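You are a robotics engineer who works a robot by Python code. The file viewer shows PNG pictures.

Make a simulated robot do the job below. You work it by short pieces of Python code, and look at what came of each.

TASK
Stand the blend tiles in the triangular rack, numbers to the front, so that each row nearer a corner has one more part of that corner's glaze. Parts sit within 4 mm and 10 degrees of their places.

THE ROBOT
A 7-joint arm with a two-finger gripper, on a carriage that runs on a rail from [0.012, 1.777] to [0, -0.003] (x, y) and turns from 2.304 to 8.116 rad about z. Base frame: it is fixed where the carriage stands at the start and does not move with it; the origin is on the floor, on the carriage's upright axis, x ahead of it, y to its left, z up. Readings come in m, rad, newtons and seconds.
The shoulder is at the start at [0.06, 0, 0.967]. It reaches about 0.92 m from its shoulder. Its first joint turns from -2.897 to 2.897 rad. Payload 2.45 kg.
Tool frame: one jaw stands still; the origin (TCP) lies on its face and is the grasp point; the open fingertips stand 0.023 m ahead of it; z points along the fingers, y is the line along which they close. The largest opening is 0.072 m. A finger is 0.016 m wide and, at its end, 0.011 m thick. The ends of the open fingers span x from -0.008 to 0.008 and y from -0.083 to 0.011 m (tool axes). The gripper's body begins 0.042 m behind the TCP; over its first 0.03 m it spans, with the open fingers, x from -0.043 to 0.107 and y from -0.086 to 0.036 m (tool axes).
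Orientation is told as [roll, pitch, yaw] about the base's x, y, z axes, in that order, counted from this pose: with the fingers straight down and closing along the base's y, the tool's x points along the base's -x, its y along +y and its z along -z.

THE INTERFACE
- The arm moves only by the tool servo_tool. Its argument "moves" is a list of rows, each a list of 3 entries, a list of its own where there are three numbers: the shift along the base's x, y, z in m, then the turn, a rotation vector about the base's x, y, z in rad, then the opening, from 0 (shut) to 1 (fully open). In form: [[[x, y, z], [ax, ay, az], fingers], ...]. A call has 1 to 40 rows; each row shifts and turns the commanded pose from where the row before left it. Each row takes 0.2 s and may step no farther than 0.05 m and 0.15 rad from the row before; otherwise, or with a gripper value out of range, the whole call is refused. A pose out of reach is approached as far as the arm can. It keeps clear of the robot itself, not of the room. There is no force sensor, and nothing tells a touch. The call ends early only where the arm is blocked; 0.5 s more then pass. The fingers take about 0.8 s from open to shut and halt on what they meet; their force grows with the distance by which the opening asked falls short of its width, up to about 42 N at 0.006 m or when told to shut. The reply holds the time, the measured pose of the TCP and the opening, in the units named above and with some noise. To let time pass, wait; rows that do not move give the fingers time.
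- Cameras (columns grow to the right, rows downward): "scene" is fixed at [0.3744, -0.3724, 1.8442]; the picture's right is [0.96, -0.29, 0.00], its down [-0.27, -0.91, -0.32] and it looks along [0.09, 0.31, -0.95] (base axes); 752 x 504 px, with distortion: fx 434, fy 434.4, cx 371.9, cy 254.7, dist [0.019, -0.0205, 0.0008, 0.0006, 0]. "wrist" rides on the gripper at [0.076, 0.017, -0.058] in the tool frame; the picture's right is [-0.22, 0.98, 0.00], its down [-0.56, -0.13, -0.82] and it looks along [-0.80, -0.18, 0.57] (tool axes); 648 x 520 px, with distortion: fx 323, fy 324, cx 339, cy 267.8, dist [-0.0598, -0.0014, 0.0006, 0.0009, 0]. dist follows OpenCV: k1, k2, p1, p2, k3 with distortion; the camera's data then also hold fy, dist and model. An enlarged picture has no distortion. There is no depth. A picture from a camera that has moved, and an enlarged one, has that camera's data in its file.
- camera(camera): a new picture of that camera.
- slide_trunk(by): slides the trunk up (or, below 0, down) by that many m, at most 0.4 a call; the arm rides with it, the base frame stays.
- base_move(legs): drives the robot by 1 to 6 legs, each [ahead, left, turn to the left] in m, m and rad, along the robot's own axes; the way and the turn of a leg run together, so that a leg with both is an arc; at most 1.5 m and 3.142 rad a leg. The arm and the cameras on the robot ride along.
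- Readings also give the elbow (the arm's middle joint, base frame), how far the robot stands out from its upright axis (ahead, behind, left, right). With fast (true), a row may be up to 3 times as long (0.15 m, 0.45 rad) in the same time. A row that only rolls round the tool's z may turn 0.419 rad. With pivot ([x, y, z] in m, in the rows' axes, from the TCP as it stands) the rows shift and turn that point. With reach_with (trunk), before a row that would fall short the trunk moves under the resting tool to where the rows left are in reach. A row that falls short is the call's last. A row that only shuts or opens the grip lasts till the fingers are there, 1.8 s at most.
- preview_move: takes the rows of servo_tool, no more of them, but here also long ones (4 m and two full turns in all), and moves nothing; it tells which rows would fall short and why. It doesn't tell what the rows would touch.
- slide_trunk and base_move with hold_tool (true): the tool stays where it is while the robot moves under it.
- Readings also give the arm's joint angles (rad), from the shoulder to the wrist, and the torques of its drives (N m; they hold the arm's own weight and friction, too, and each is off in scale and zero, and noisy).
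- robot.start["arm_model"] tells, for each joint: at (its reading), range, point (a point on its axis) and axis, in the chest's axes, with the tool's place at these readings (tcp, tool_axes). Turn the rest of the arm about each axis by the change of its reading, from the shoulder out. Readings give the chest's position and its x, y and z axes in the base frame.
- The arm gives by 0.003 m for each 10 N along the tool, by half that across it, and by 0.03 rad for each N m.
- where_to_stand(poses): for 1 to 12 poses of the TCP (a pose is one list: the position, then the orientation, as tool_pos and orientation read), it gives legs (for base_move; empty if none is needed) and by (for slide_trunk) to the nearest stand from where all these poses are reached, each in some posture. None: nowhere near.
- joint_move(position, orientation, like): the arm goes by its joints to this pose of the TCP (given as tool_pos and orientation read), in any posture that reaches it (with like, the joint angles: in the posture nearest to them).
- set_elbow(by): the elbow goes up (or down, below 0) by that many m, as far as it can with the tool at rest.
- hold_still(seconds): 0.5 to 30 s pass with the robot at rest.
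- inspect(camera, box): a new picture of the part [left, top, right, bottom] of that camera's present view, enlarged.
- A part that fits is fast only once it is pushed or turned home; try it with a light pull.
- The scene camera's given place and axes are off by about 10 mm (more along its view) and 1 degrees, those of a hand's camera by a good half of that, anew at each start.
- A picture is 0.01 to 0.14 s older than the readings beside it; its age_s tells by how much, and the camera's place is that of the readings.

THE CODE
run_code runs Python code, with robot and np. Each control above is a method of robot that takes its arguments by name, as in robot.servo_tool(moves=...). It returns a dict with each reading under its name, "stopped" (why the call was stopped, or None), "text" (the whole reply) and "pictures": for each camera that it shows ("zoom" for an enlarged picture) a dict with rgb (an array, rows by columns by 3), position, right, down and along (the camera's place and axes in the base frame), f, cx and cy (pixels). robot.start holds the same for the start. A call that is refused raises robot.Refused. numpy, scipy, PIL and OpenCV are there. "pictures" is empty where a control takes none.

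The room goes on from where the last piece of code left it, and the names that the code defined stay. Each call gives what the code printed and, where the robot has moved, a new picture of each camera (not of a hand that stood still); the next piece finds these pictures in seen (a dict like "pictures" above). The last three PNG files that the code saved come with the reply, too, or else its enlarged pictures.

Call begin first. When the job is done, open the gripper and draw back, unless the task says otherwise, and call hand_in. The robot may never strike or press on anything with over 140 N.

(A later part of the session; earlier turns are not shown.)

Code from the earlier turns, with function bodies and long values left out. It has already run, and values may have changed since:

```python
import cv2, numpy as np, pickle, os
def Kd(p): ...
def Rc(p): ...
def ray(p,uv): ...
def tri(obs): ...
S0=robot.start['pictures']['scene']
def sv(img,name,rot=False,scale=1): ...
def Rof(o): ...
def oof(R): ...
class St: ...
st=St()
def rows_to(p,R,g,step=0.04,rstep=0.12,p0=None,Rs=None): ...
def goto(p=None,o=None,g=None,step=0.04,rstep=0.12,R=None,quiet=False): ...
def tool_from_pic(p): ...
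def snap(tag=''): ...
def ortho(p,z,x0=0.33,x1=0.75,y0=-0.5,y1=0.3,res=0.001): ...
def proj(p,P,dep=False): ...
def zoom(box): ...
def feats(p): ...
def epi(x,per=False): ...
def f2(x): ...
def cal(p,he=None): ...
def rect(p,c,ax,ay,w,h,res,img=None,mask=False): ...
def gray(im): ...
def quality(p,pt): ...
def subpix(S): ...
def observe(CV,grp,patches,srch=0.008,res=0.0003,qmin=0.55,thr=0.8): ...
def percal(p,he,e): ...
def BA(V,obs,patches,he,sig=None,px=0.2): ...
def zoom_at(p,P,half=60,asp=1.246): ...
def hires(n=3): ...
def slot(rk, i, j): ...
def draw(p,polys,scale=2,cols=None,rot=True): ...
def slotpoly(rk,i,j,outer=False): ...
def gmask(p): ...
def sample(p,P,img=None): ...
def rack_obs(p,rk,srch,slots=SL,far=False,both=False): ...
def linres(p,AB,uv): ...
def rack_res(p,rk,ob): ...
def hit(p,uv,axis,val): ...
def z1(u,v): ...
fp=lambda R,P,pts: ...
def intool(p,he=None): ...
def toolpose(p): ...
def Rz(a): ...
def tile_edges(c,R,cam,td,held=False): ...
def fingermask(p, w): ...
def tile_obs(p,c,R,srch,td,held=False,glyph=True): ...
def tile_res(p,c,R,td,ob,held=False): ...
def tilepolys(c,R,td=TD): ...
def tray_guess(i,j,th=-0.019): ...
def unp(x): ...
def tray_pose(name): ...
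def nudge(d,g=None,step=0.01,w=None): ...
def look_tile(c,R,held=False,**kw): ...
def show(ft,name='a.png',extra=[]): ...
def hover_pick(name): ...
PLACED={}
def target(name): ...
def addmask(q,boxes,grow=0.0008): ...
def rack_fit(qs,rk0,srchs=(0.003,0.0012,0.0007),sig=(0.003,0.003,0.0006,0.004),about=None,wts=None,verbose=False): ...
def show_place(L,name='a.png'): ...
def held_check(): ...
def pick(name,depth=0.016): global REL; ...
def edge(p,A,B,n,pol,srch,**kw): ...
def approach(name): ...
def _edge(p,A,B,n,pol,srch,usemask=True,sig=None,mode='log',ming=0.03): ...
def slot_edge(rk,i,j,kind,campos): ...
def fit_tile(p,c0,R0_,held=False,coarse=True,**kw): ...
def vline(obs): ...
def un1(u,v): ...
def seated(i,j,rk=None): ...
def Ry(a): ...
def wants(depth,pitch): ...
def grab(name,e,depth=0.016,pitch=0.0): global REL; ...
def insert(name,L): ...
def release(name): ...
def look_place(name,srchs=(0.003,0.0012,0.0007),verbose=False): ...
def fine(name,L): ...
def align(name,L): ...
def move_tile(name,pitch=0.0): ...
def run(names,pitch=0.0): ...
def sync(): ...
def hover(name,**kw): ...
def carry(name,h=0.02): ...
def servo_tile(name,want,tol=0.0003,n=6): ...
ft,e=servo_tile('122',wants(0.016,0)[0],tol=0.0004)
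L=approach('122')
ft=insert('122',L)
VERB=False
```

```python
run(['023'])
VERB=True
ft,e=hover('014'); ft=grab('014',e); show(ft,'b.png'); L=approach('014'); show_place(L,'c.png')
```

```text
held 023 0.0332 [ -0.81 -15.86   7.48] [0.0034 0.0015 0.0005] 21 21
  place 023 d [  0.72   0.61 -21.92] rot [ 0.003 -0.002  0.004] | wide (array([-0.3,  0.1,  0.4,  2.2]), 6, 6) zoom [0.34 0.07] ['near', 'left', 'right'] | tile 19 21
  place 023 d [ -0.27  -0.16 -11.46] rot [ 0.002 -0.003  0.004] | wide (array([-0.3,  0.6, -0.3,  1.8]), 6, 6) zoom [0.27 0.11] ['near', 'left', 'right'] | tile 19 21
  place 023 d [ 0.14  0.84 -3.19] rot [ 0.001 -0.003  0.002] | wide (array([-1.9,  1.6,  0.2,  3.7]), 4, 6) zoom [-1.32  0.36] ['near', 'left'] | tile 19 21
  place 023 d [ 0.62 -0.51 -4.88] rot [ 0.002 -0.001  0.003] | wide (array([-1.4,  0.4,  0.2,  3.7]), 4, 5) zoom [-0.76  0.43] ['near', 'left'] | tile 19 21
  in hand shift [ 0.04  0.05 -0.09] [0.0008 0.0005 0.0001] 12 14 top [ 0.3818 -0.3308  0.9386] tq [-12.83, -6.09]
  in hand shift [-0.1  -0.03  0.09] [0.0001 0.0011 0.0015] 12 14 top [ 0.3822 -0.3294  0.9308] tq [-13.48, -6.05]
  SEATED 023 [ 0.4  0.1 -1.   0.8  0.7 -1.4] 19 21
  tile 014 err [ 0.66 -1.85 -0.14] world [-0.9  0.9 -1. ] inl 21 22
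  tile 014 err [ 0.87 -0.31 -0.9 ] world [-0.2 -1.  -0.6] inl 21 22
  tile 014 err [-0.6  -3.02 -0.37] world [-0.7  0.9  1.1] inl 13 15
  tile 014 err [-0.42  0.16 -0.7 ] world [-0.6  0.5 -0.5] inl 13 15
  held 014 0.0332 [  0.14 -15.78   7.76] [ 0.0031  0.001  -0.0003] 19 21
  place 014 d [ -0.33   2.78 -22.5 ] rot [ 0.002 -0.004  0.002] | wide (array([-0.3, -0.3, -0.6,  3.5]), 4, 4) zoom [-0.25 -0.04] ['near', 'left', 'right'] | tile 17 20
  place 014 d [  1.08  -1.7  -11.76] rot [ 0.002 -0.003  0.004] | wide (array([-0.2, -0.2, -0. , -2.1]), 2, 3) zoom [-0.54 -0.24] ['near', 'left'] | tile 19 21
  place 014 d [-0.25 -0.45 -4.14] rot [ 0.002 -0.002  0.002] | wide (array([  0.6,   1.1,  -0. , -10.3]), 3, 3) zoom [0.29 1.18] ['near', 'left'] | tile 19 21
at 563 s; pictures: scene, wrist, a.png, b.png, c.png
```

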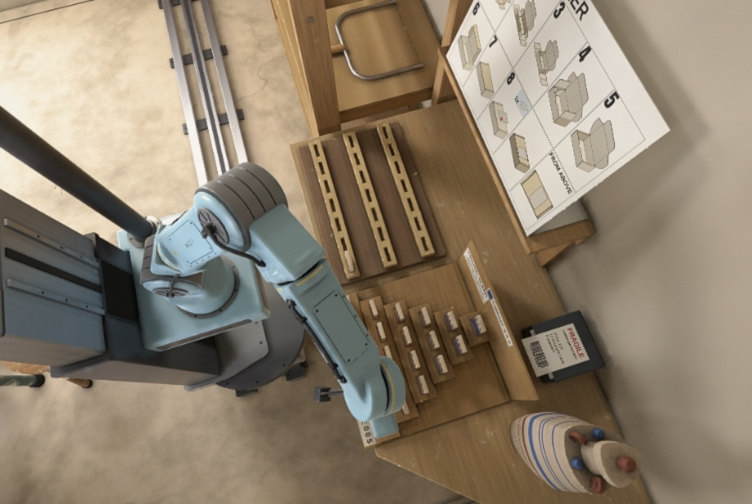

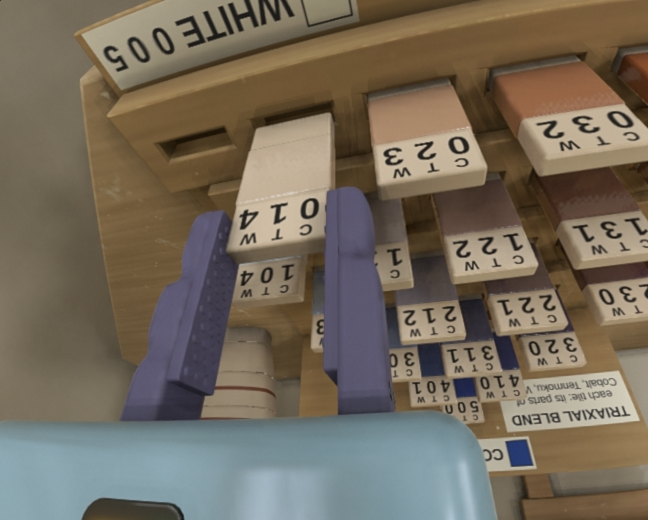

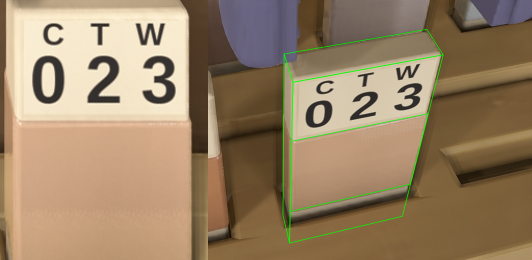

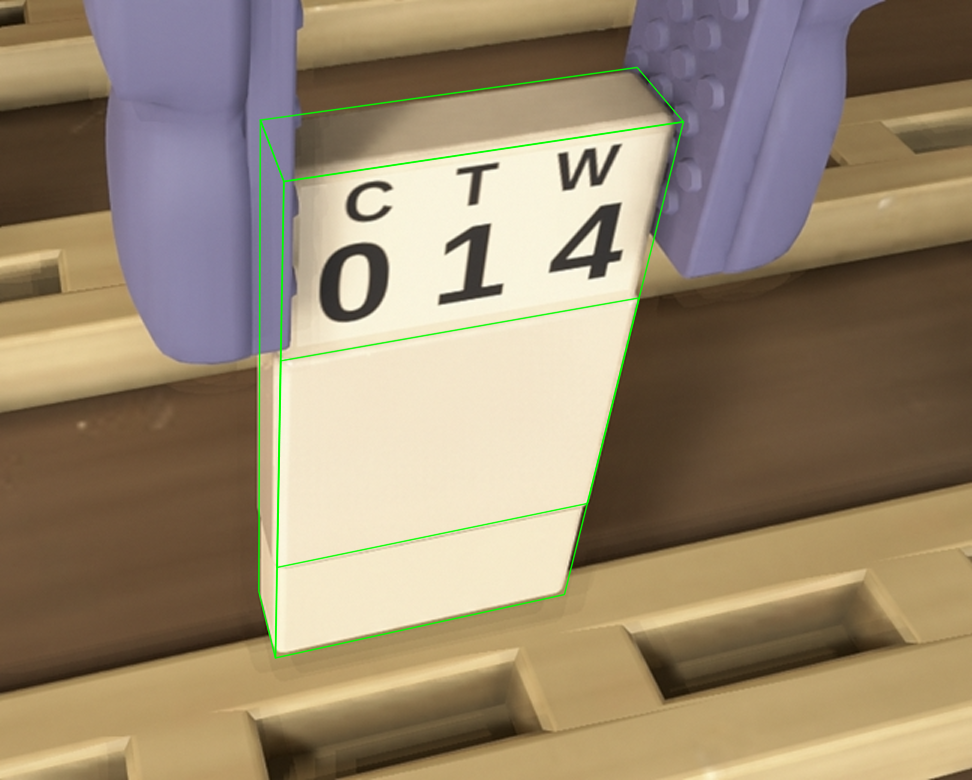

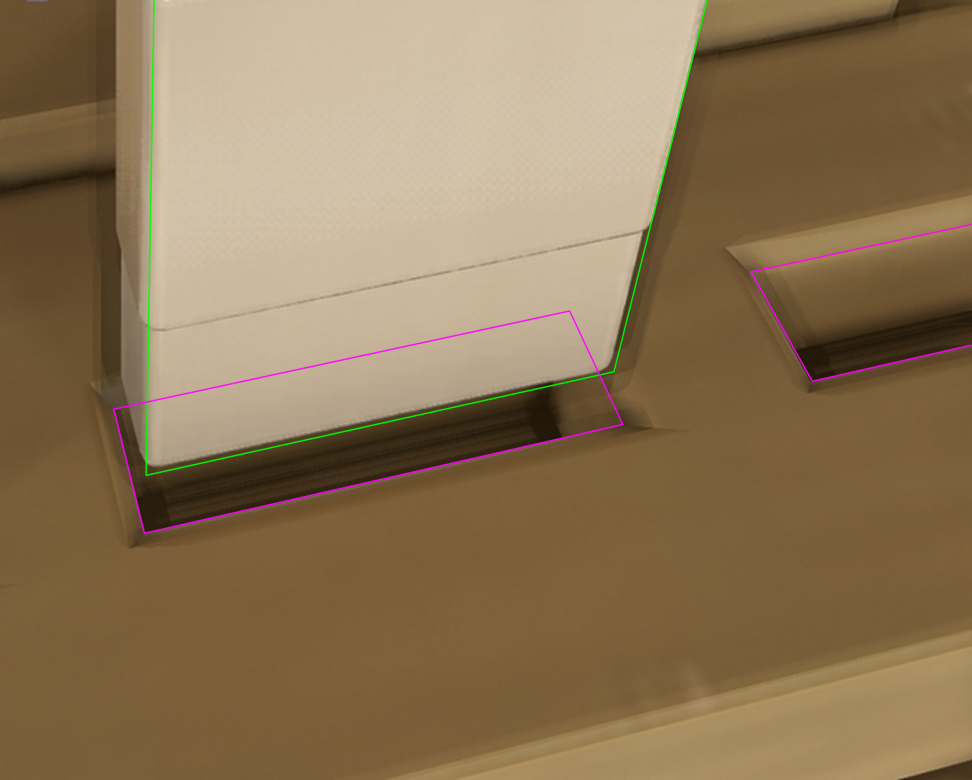

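```python
ft=insert('014',L); show(ft,'a.png')
ft,e=hover('005'); ft=grab('005',e); show(ft,'b.png'); L=approach('005'); show_place(L,'c.png')
```

```text
in hand shift [ 0.03  0.03 -0.12] [ 0.0026 -0.0041  0.0015] 11 14 top [ 0.3821 -0.3801  0.9412] tq [-14.32, -6.55]
  in hand shift [ 0.06  0.05 -0.16] [ 0.0027 -0.0043  0.0009] 12 14 top [ 0.3818 -0.3803  0.9317] tq [-14.6, -6.11]
  SEATED 014 [-0.3 -0.6 -0.9 12.8 30.8  4.5] 20 21
  tile 005 err [ 0.57 -1.92  0.6 ] world [-0.1 -0.9  0.5] inl 21 22
  tile 005 err [-0.37 -0.49 -0.64] world [-0.6  0.6 -0.1] inl 21 22
  tile 005 err [-0.14 -1.55 -0.59] world [-0.6  0.8  0.4] inl 16 16
  tile 005 err [-0.87 -0.34 -0.55] world [ 0.3 -0.1 -0.2] inl 15 15
  held 005 0.0332 [  0.58 -15.77   7.36] [-0.0039 -0.0001  0.0018] 21 21
  place 005 d [ -0.58   1.42 -19.61] rot [-0.001  0.002  0.001] | wide (array([-0.2,  0.4, -0. , -0. ]), 2, 2) zoom [-0.07  0.6 ] ['near', 'left', 'right'] | tile 20 21
  place 005 d [ -0.57  -1.31 -11.47] rot [-0.001  0.001  0.004] | wide (array([-1.3, -0. , -0. ,  0. ]), 2, 2) zoom [-1.55  0.11] ['near', 'left', 'right'] | tile 20 21
  place 005 d [-0.2  -1.17 -6.75] rot [0.001 0.004 0.003] | wide (array([ 0.3, -0. ,  0. ,  0. ]), 1, 1) zoom [0.   0.35] ['near', 'left'] | tile 20 21
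  place 005 d [ 0.31  0.18 -3.44] rot [-0.002  0.001  0.005] | wide None zoom [-0.39 -0.51] ['near', 'left'] | tile 20 21
at 584 s; pictures: scene, wrist, a.png, b.png, c.png
```

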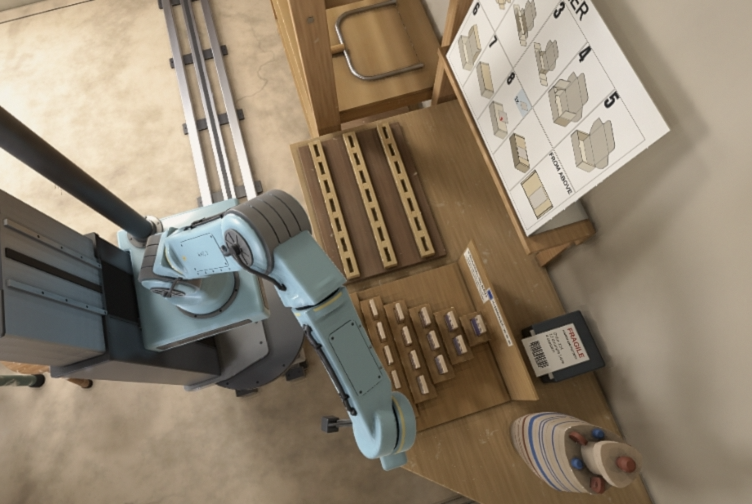

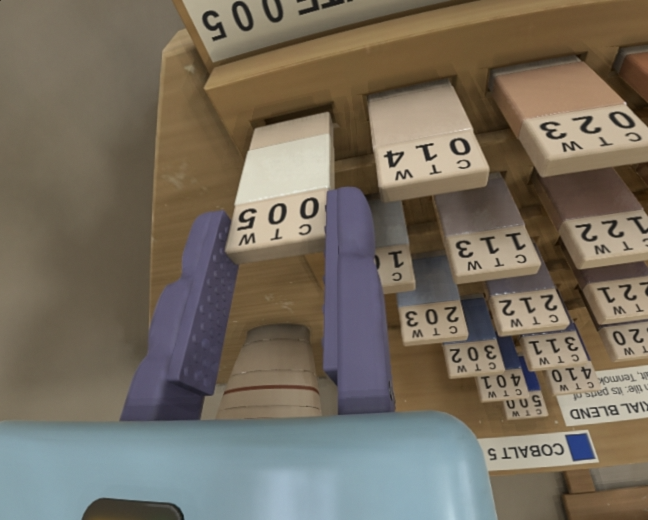

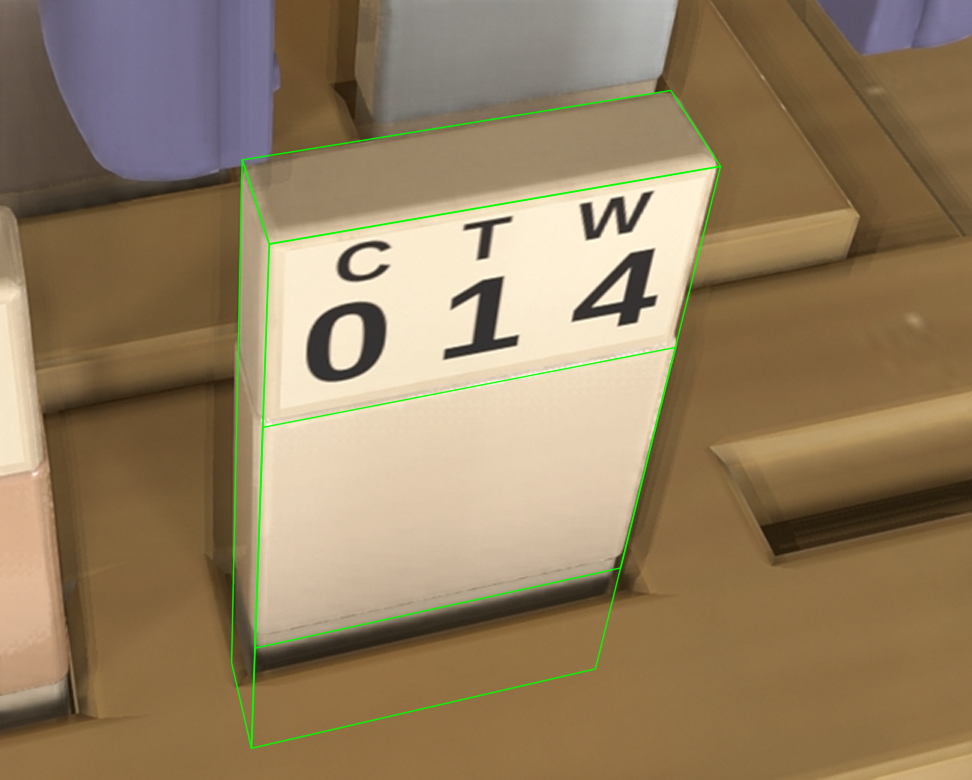

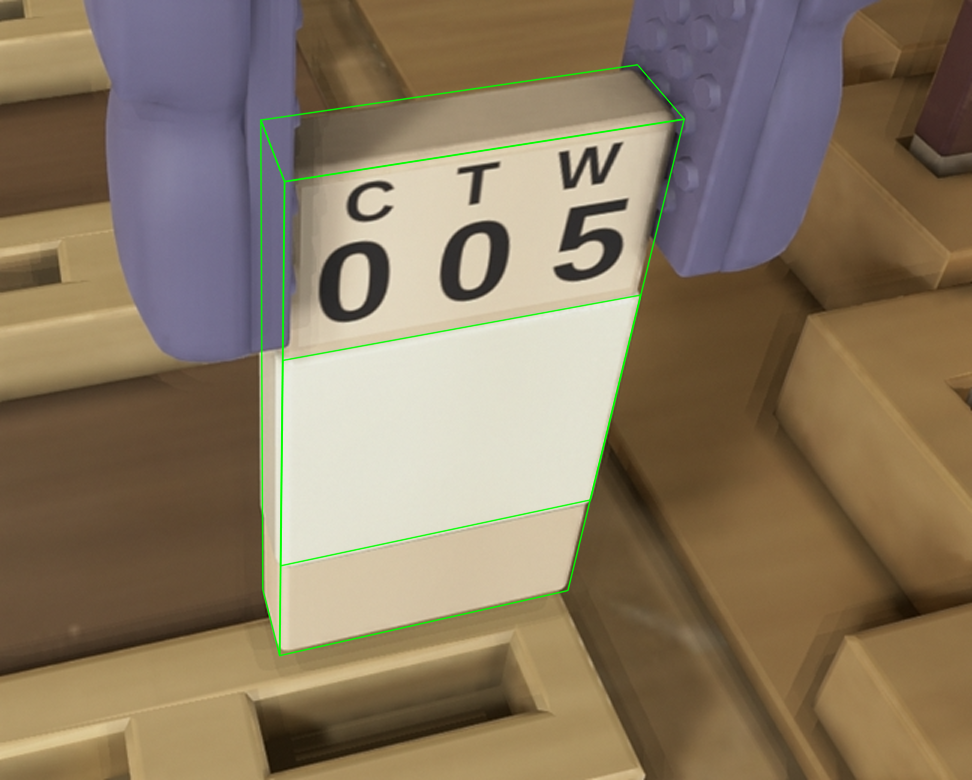

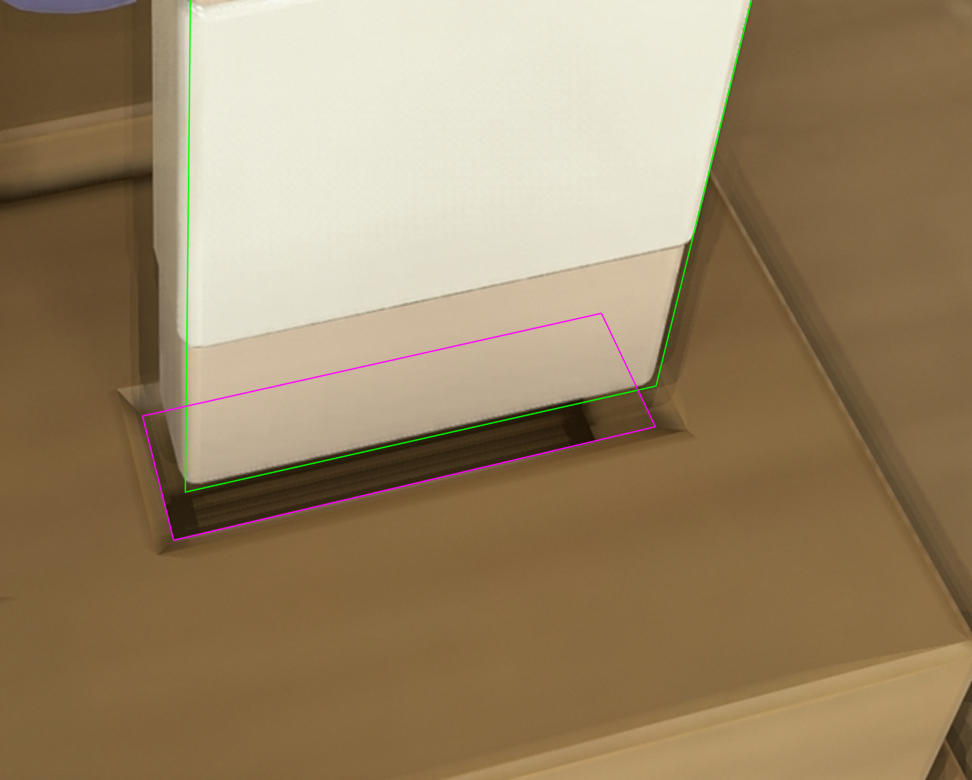

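```python
ft=insert('005',L)
sync(); goto([0.38,-0.40,1.06],g=1.0,quiet=True)
best={}; labs={}
for P,O in [([0.36,-0.38,1.06],[0,0.1,0.2]),([0.36,-0.22,1.06],[0,0.1,0.2]),([0.46,-0.24,1.09],[0,0.15,0.2]),([0.46,-0.39,1.09],[0,0.15,0.2])]:
    goto(P,O,quiet=True); st.last=robot.hold_still(seconds=0.5); p=snap('final'); fingermask(p,0.072); q=cal(p)
    for name,(i,j) in PLACED.items():
        c,R=seated(i,j); pts=c+np.array([[-.004,y,z] for y in(-.017,0,.017) for z in(0,-0.02)]); uv,zz=proj(q,pts,True); v=q['position']-c
        if (zz<0.05).any() or (uv<15).any() or (uv[:,0]>630).any() or (uv[:,1]>395).any() or -v[0]/np.linalg.norm(v)<0.35: continue
        if p['mask'][uv[:,1].astype(int),uv[:,0].astype(int)].any(): continue
        z=zoom_at(p,c+[0,0,-0.018],46); fingermask(z,0.072); qz=cal(z)
        addmask(qz,[seated(*s)+(0.054,) for s in PLACED.values() if s[0]<i])
        f_=fit_tile(qz,c,R,sigr=(0.03,0.03,0.03))
        if f_ is None: continue
        sc=f_['inl']-10*np.linalg.norm(v)
        if name not in best or sc>best[name][0]:
            best[name]=(sc,f_['x'],f_['inl'],f_['n']); labs[name]=rect(qz,f_['c']+f_['R']@[-.004,0,-0.015],-R[:,1],-R[:,2],0.04,0.036,0.00025)
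for name in sorted(PLACED,reverse=True):
    b=best.get(name); print(name,PLACED[name],None if b is None else ((b[1][:3]*1e3).round(1),np.degrees(b[1][3:]).round(1),b[2],b[3]))
im=np.full((6*150,6*170,3),60,np.uint8)
for name,(i,j) in PLACED.items():
    if name in labs: y0=(5-i)*150; x0=int((j+i/2)*170); im[y0:y0+144,x0:x0+160]=labs[name]
sv(im,'a.png')
```

```text
in hand shift [ 0.09  0.03 -0.07] [ 0.0017 -0.0032  0.001 ] 14 14 top [ 0.382  -0.4294  0.9396] tq [-15.92, -6.17]
  in hand shift [ 0.08  0.03 -0.06] [ 0.0017 -0.0034  0.0012] 14 14 top [ 0.3809 -0.4302  0.9313] tq [-16.35, -6.25]
  SEATED 005 [-0.7  0.2 -1.1 -1.7 -3.  -3.4] 21 21
500 (5, 0) (array([-0.5,  0.1, -1.6]), array([ 0.1,  0.3, -0.1]), 19, 20)
410 (4, 0) (array([-0.7, -1.2, -0.3]), array([-0.2, -0.1, -0.5]), 23, 23)
401 (4, 1) (array([-1.2, -1.1,  0.2]), array([ 0.2, -0.2, -0.3]), 23, 23)
320 (3, 0) (array([-1.1, -0.4, -1.1]), array([-0.1, -0.1, -0.3]), 18, 20)
311 (3, 1) (array([-1.1,  0.1, -0.3]), array([-0.1, -0.1, -0.4]), 23, 23)
302 (3, 2) (array([-2. ,  0.6, -0.7]), array([ 0. , -0.1, -0.2]), 21, 23)
230 (2, 0) (array([-0.8,  0.5, -0.6]), array([ 0.1, -0.1, -0.6]), 21, 23)
221 (2, 1) (array([-1.5, -0. , -0.5]), array([-0.1, -0.1, -0.6]), 22, 23)
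212 (2, 2) (array([-0.3, -1.1, -0.1]), array([-0.1,  0.3, -0.5]), 23, 23)
203 (2, 3) (array([-0.4, -0.9, -0. ]), array([ 0. ,  0.3, -0.1]), 22, 23)
140 (1, 0) (array([-0.7,  1.1, -2.2]), array([-0.2,  0.1, -0.4]), 20, 23)
131 (1, 1) (array([-0.1,  0.6, -0.1]), array([-0.1, -0.2, -0.2]), 23, 23)
122 (1, 2) (array([-0.6,  0.3, -0.9]), array([ 0. , -0.1,  0.2]), 22, 23)
113 (1, 3) (array([-0.8,  1.1, -0.7]), array([0.4, 0.1, 0.6]), 19, 21)
104 (1, 4) (array([ 0.2,  0.8, -0.8]), array([ 0.2, -0.2, -0.2]), 16, 23)
050 (0, 0) (array([-0. ,  1. , -0.3]), array([ 0.2, -0.2, -0.1]), 21, 23)
041 (0, 1) (array([-0.4,  0.6, -0.1]), array([ 0. , -0.1, -0.2]), 23, 23)
032 (0, 2) (array([-0.3,  1.3, -0.1]), array([-0. , -0.2,  0.3]), 21, 23)
023 (0, 3) (array([-0.9,  0.4, -1.2]), array([-0.5,  1. , -0.5]), 20, 23)
014 (0, 4) (array([-0.9,  0.7, -0.6]), array([0.3, 0.9, 0.1]), 19, 23)
005 (0, 5) (array([-1.6,  1.1, -1.1]), array([0.3, 0.9, 0.2]), 20, 23)
at 597 s; pictures: scene, wrist, a.png
```

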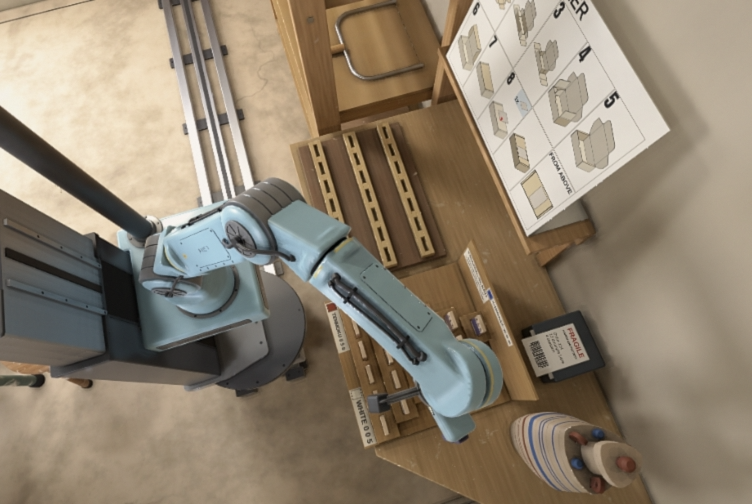

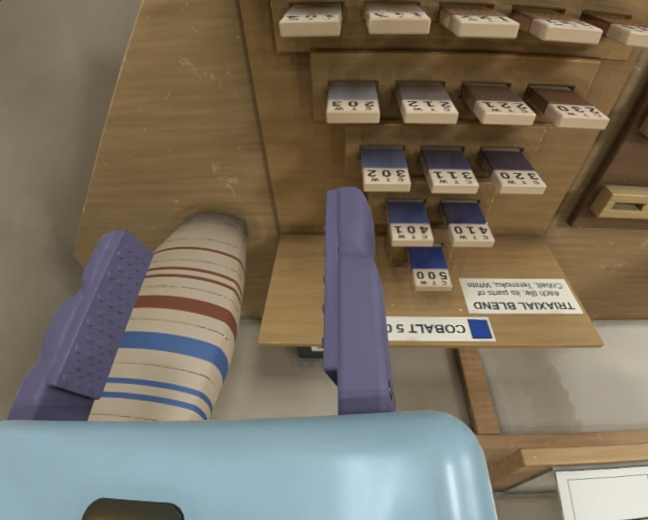

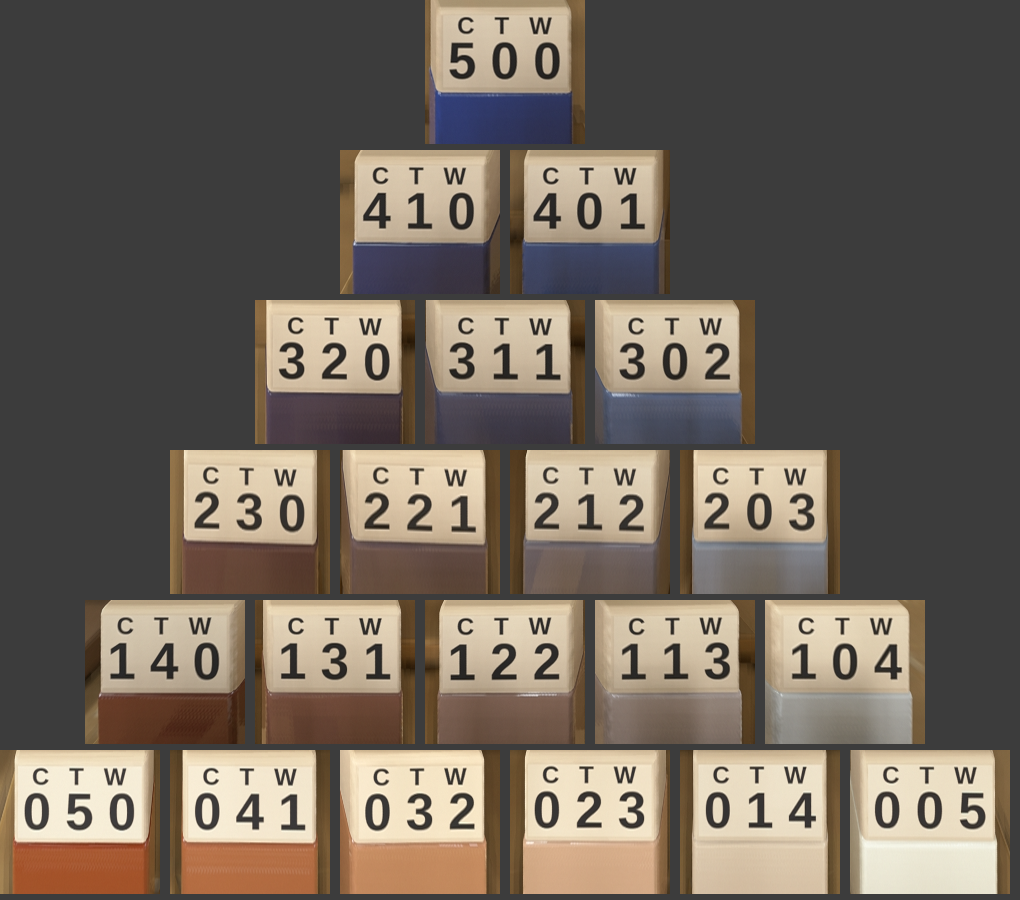

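```python
sync(); goto([0.40,-0.25,1.14],[0,0.1,0],quiet=True); goto([0.326,0.04,1.155],[0,0,0],g=1.0)
robot.hold_still(seconds=2)
S2=robot.camera(camera='scene')['pictures']['scene']
sv(np.hstack([S0['rgb'][90:504,270:680],S2['rgb'][90:504,270:680]]),'a.png',False,1.8)
z=robot.inspect(camera='wrist',box=[0,60,290,350])['pictures']['zoom']; sv(z['rgb'],'b.png',True,1.5)
```

```text
at [0.3221 0.0393 1.1565] err mm [-3.9 -0.7  1.5] rot err [-0.006 -0.001 -0.003] w 0.0721
at 602 s; pictures: scene, wrist, a.png, b.png
```

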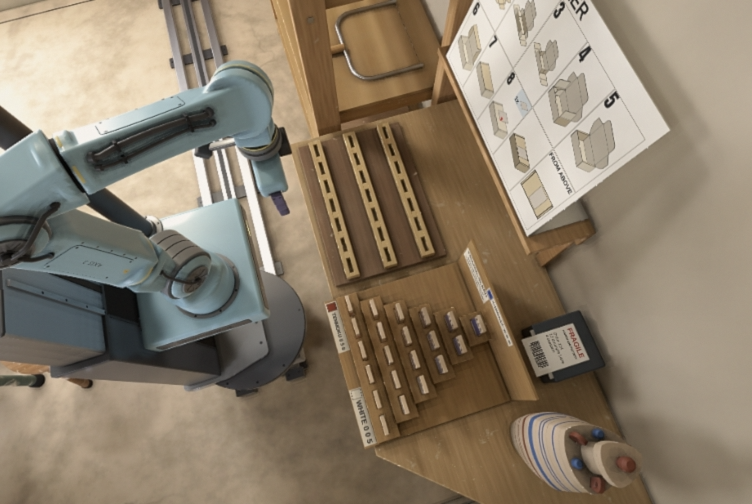

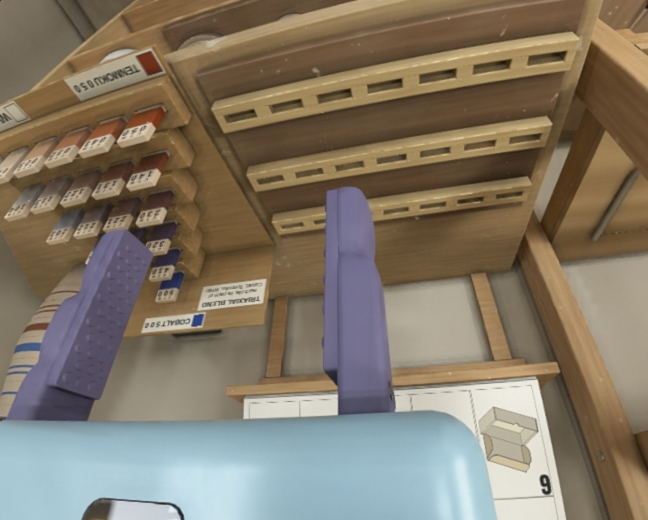

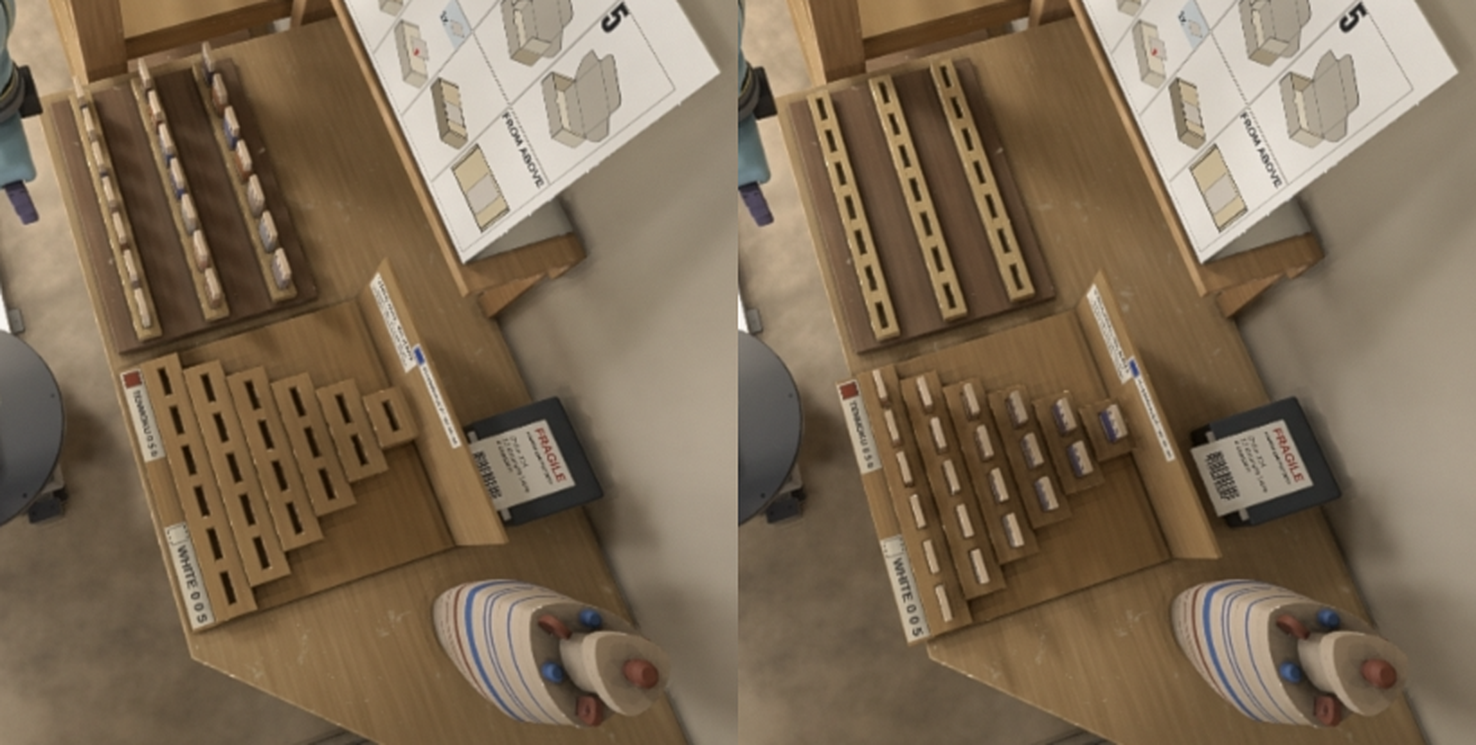

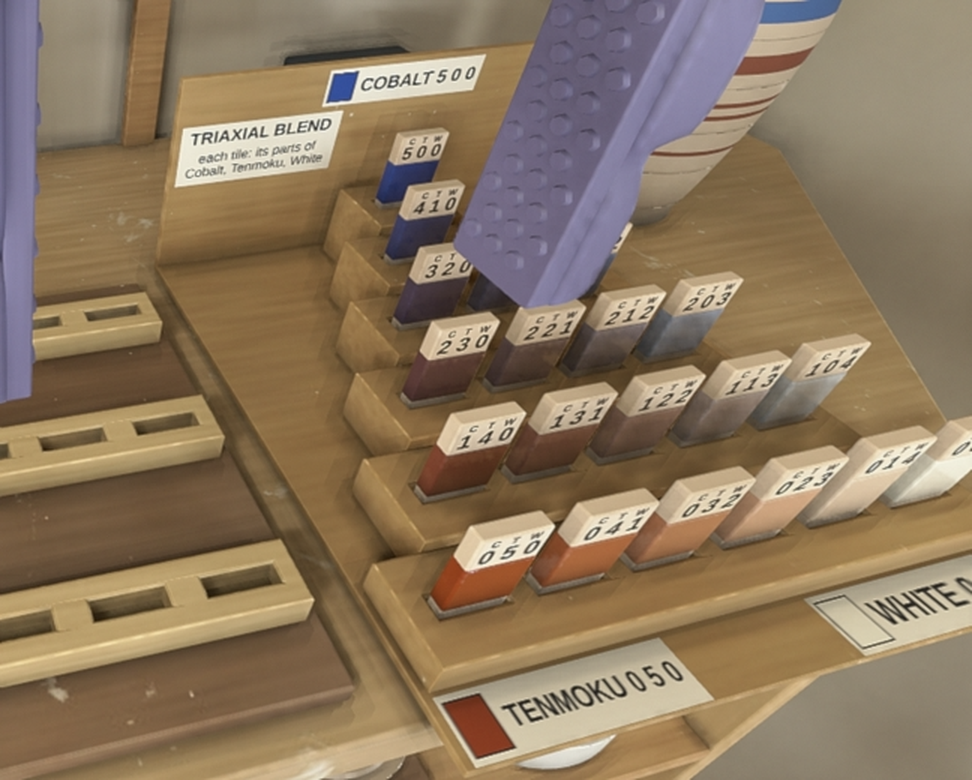

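Request:
hand_in()

```text
Handed in.
```

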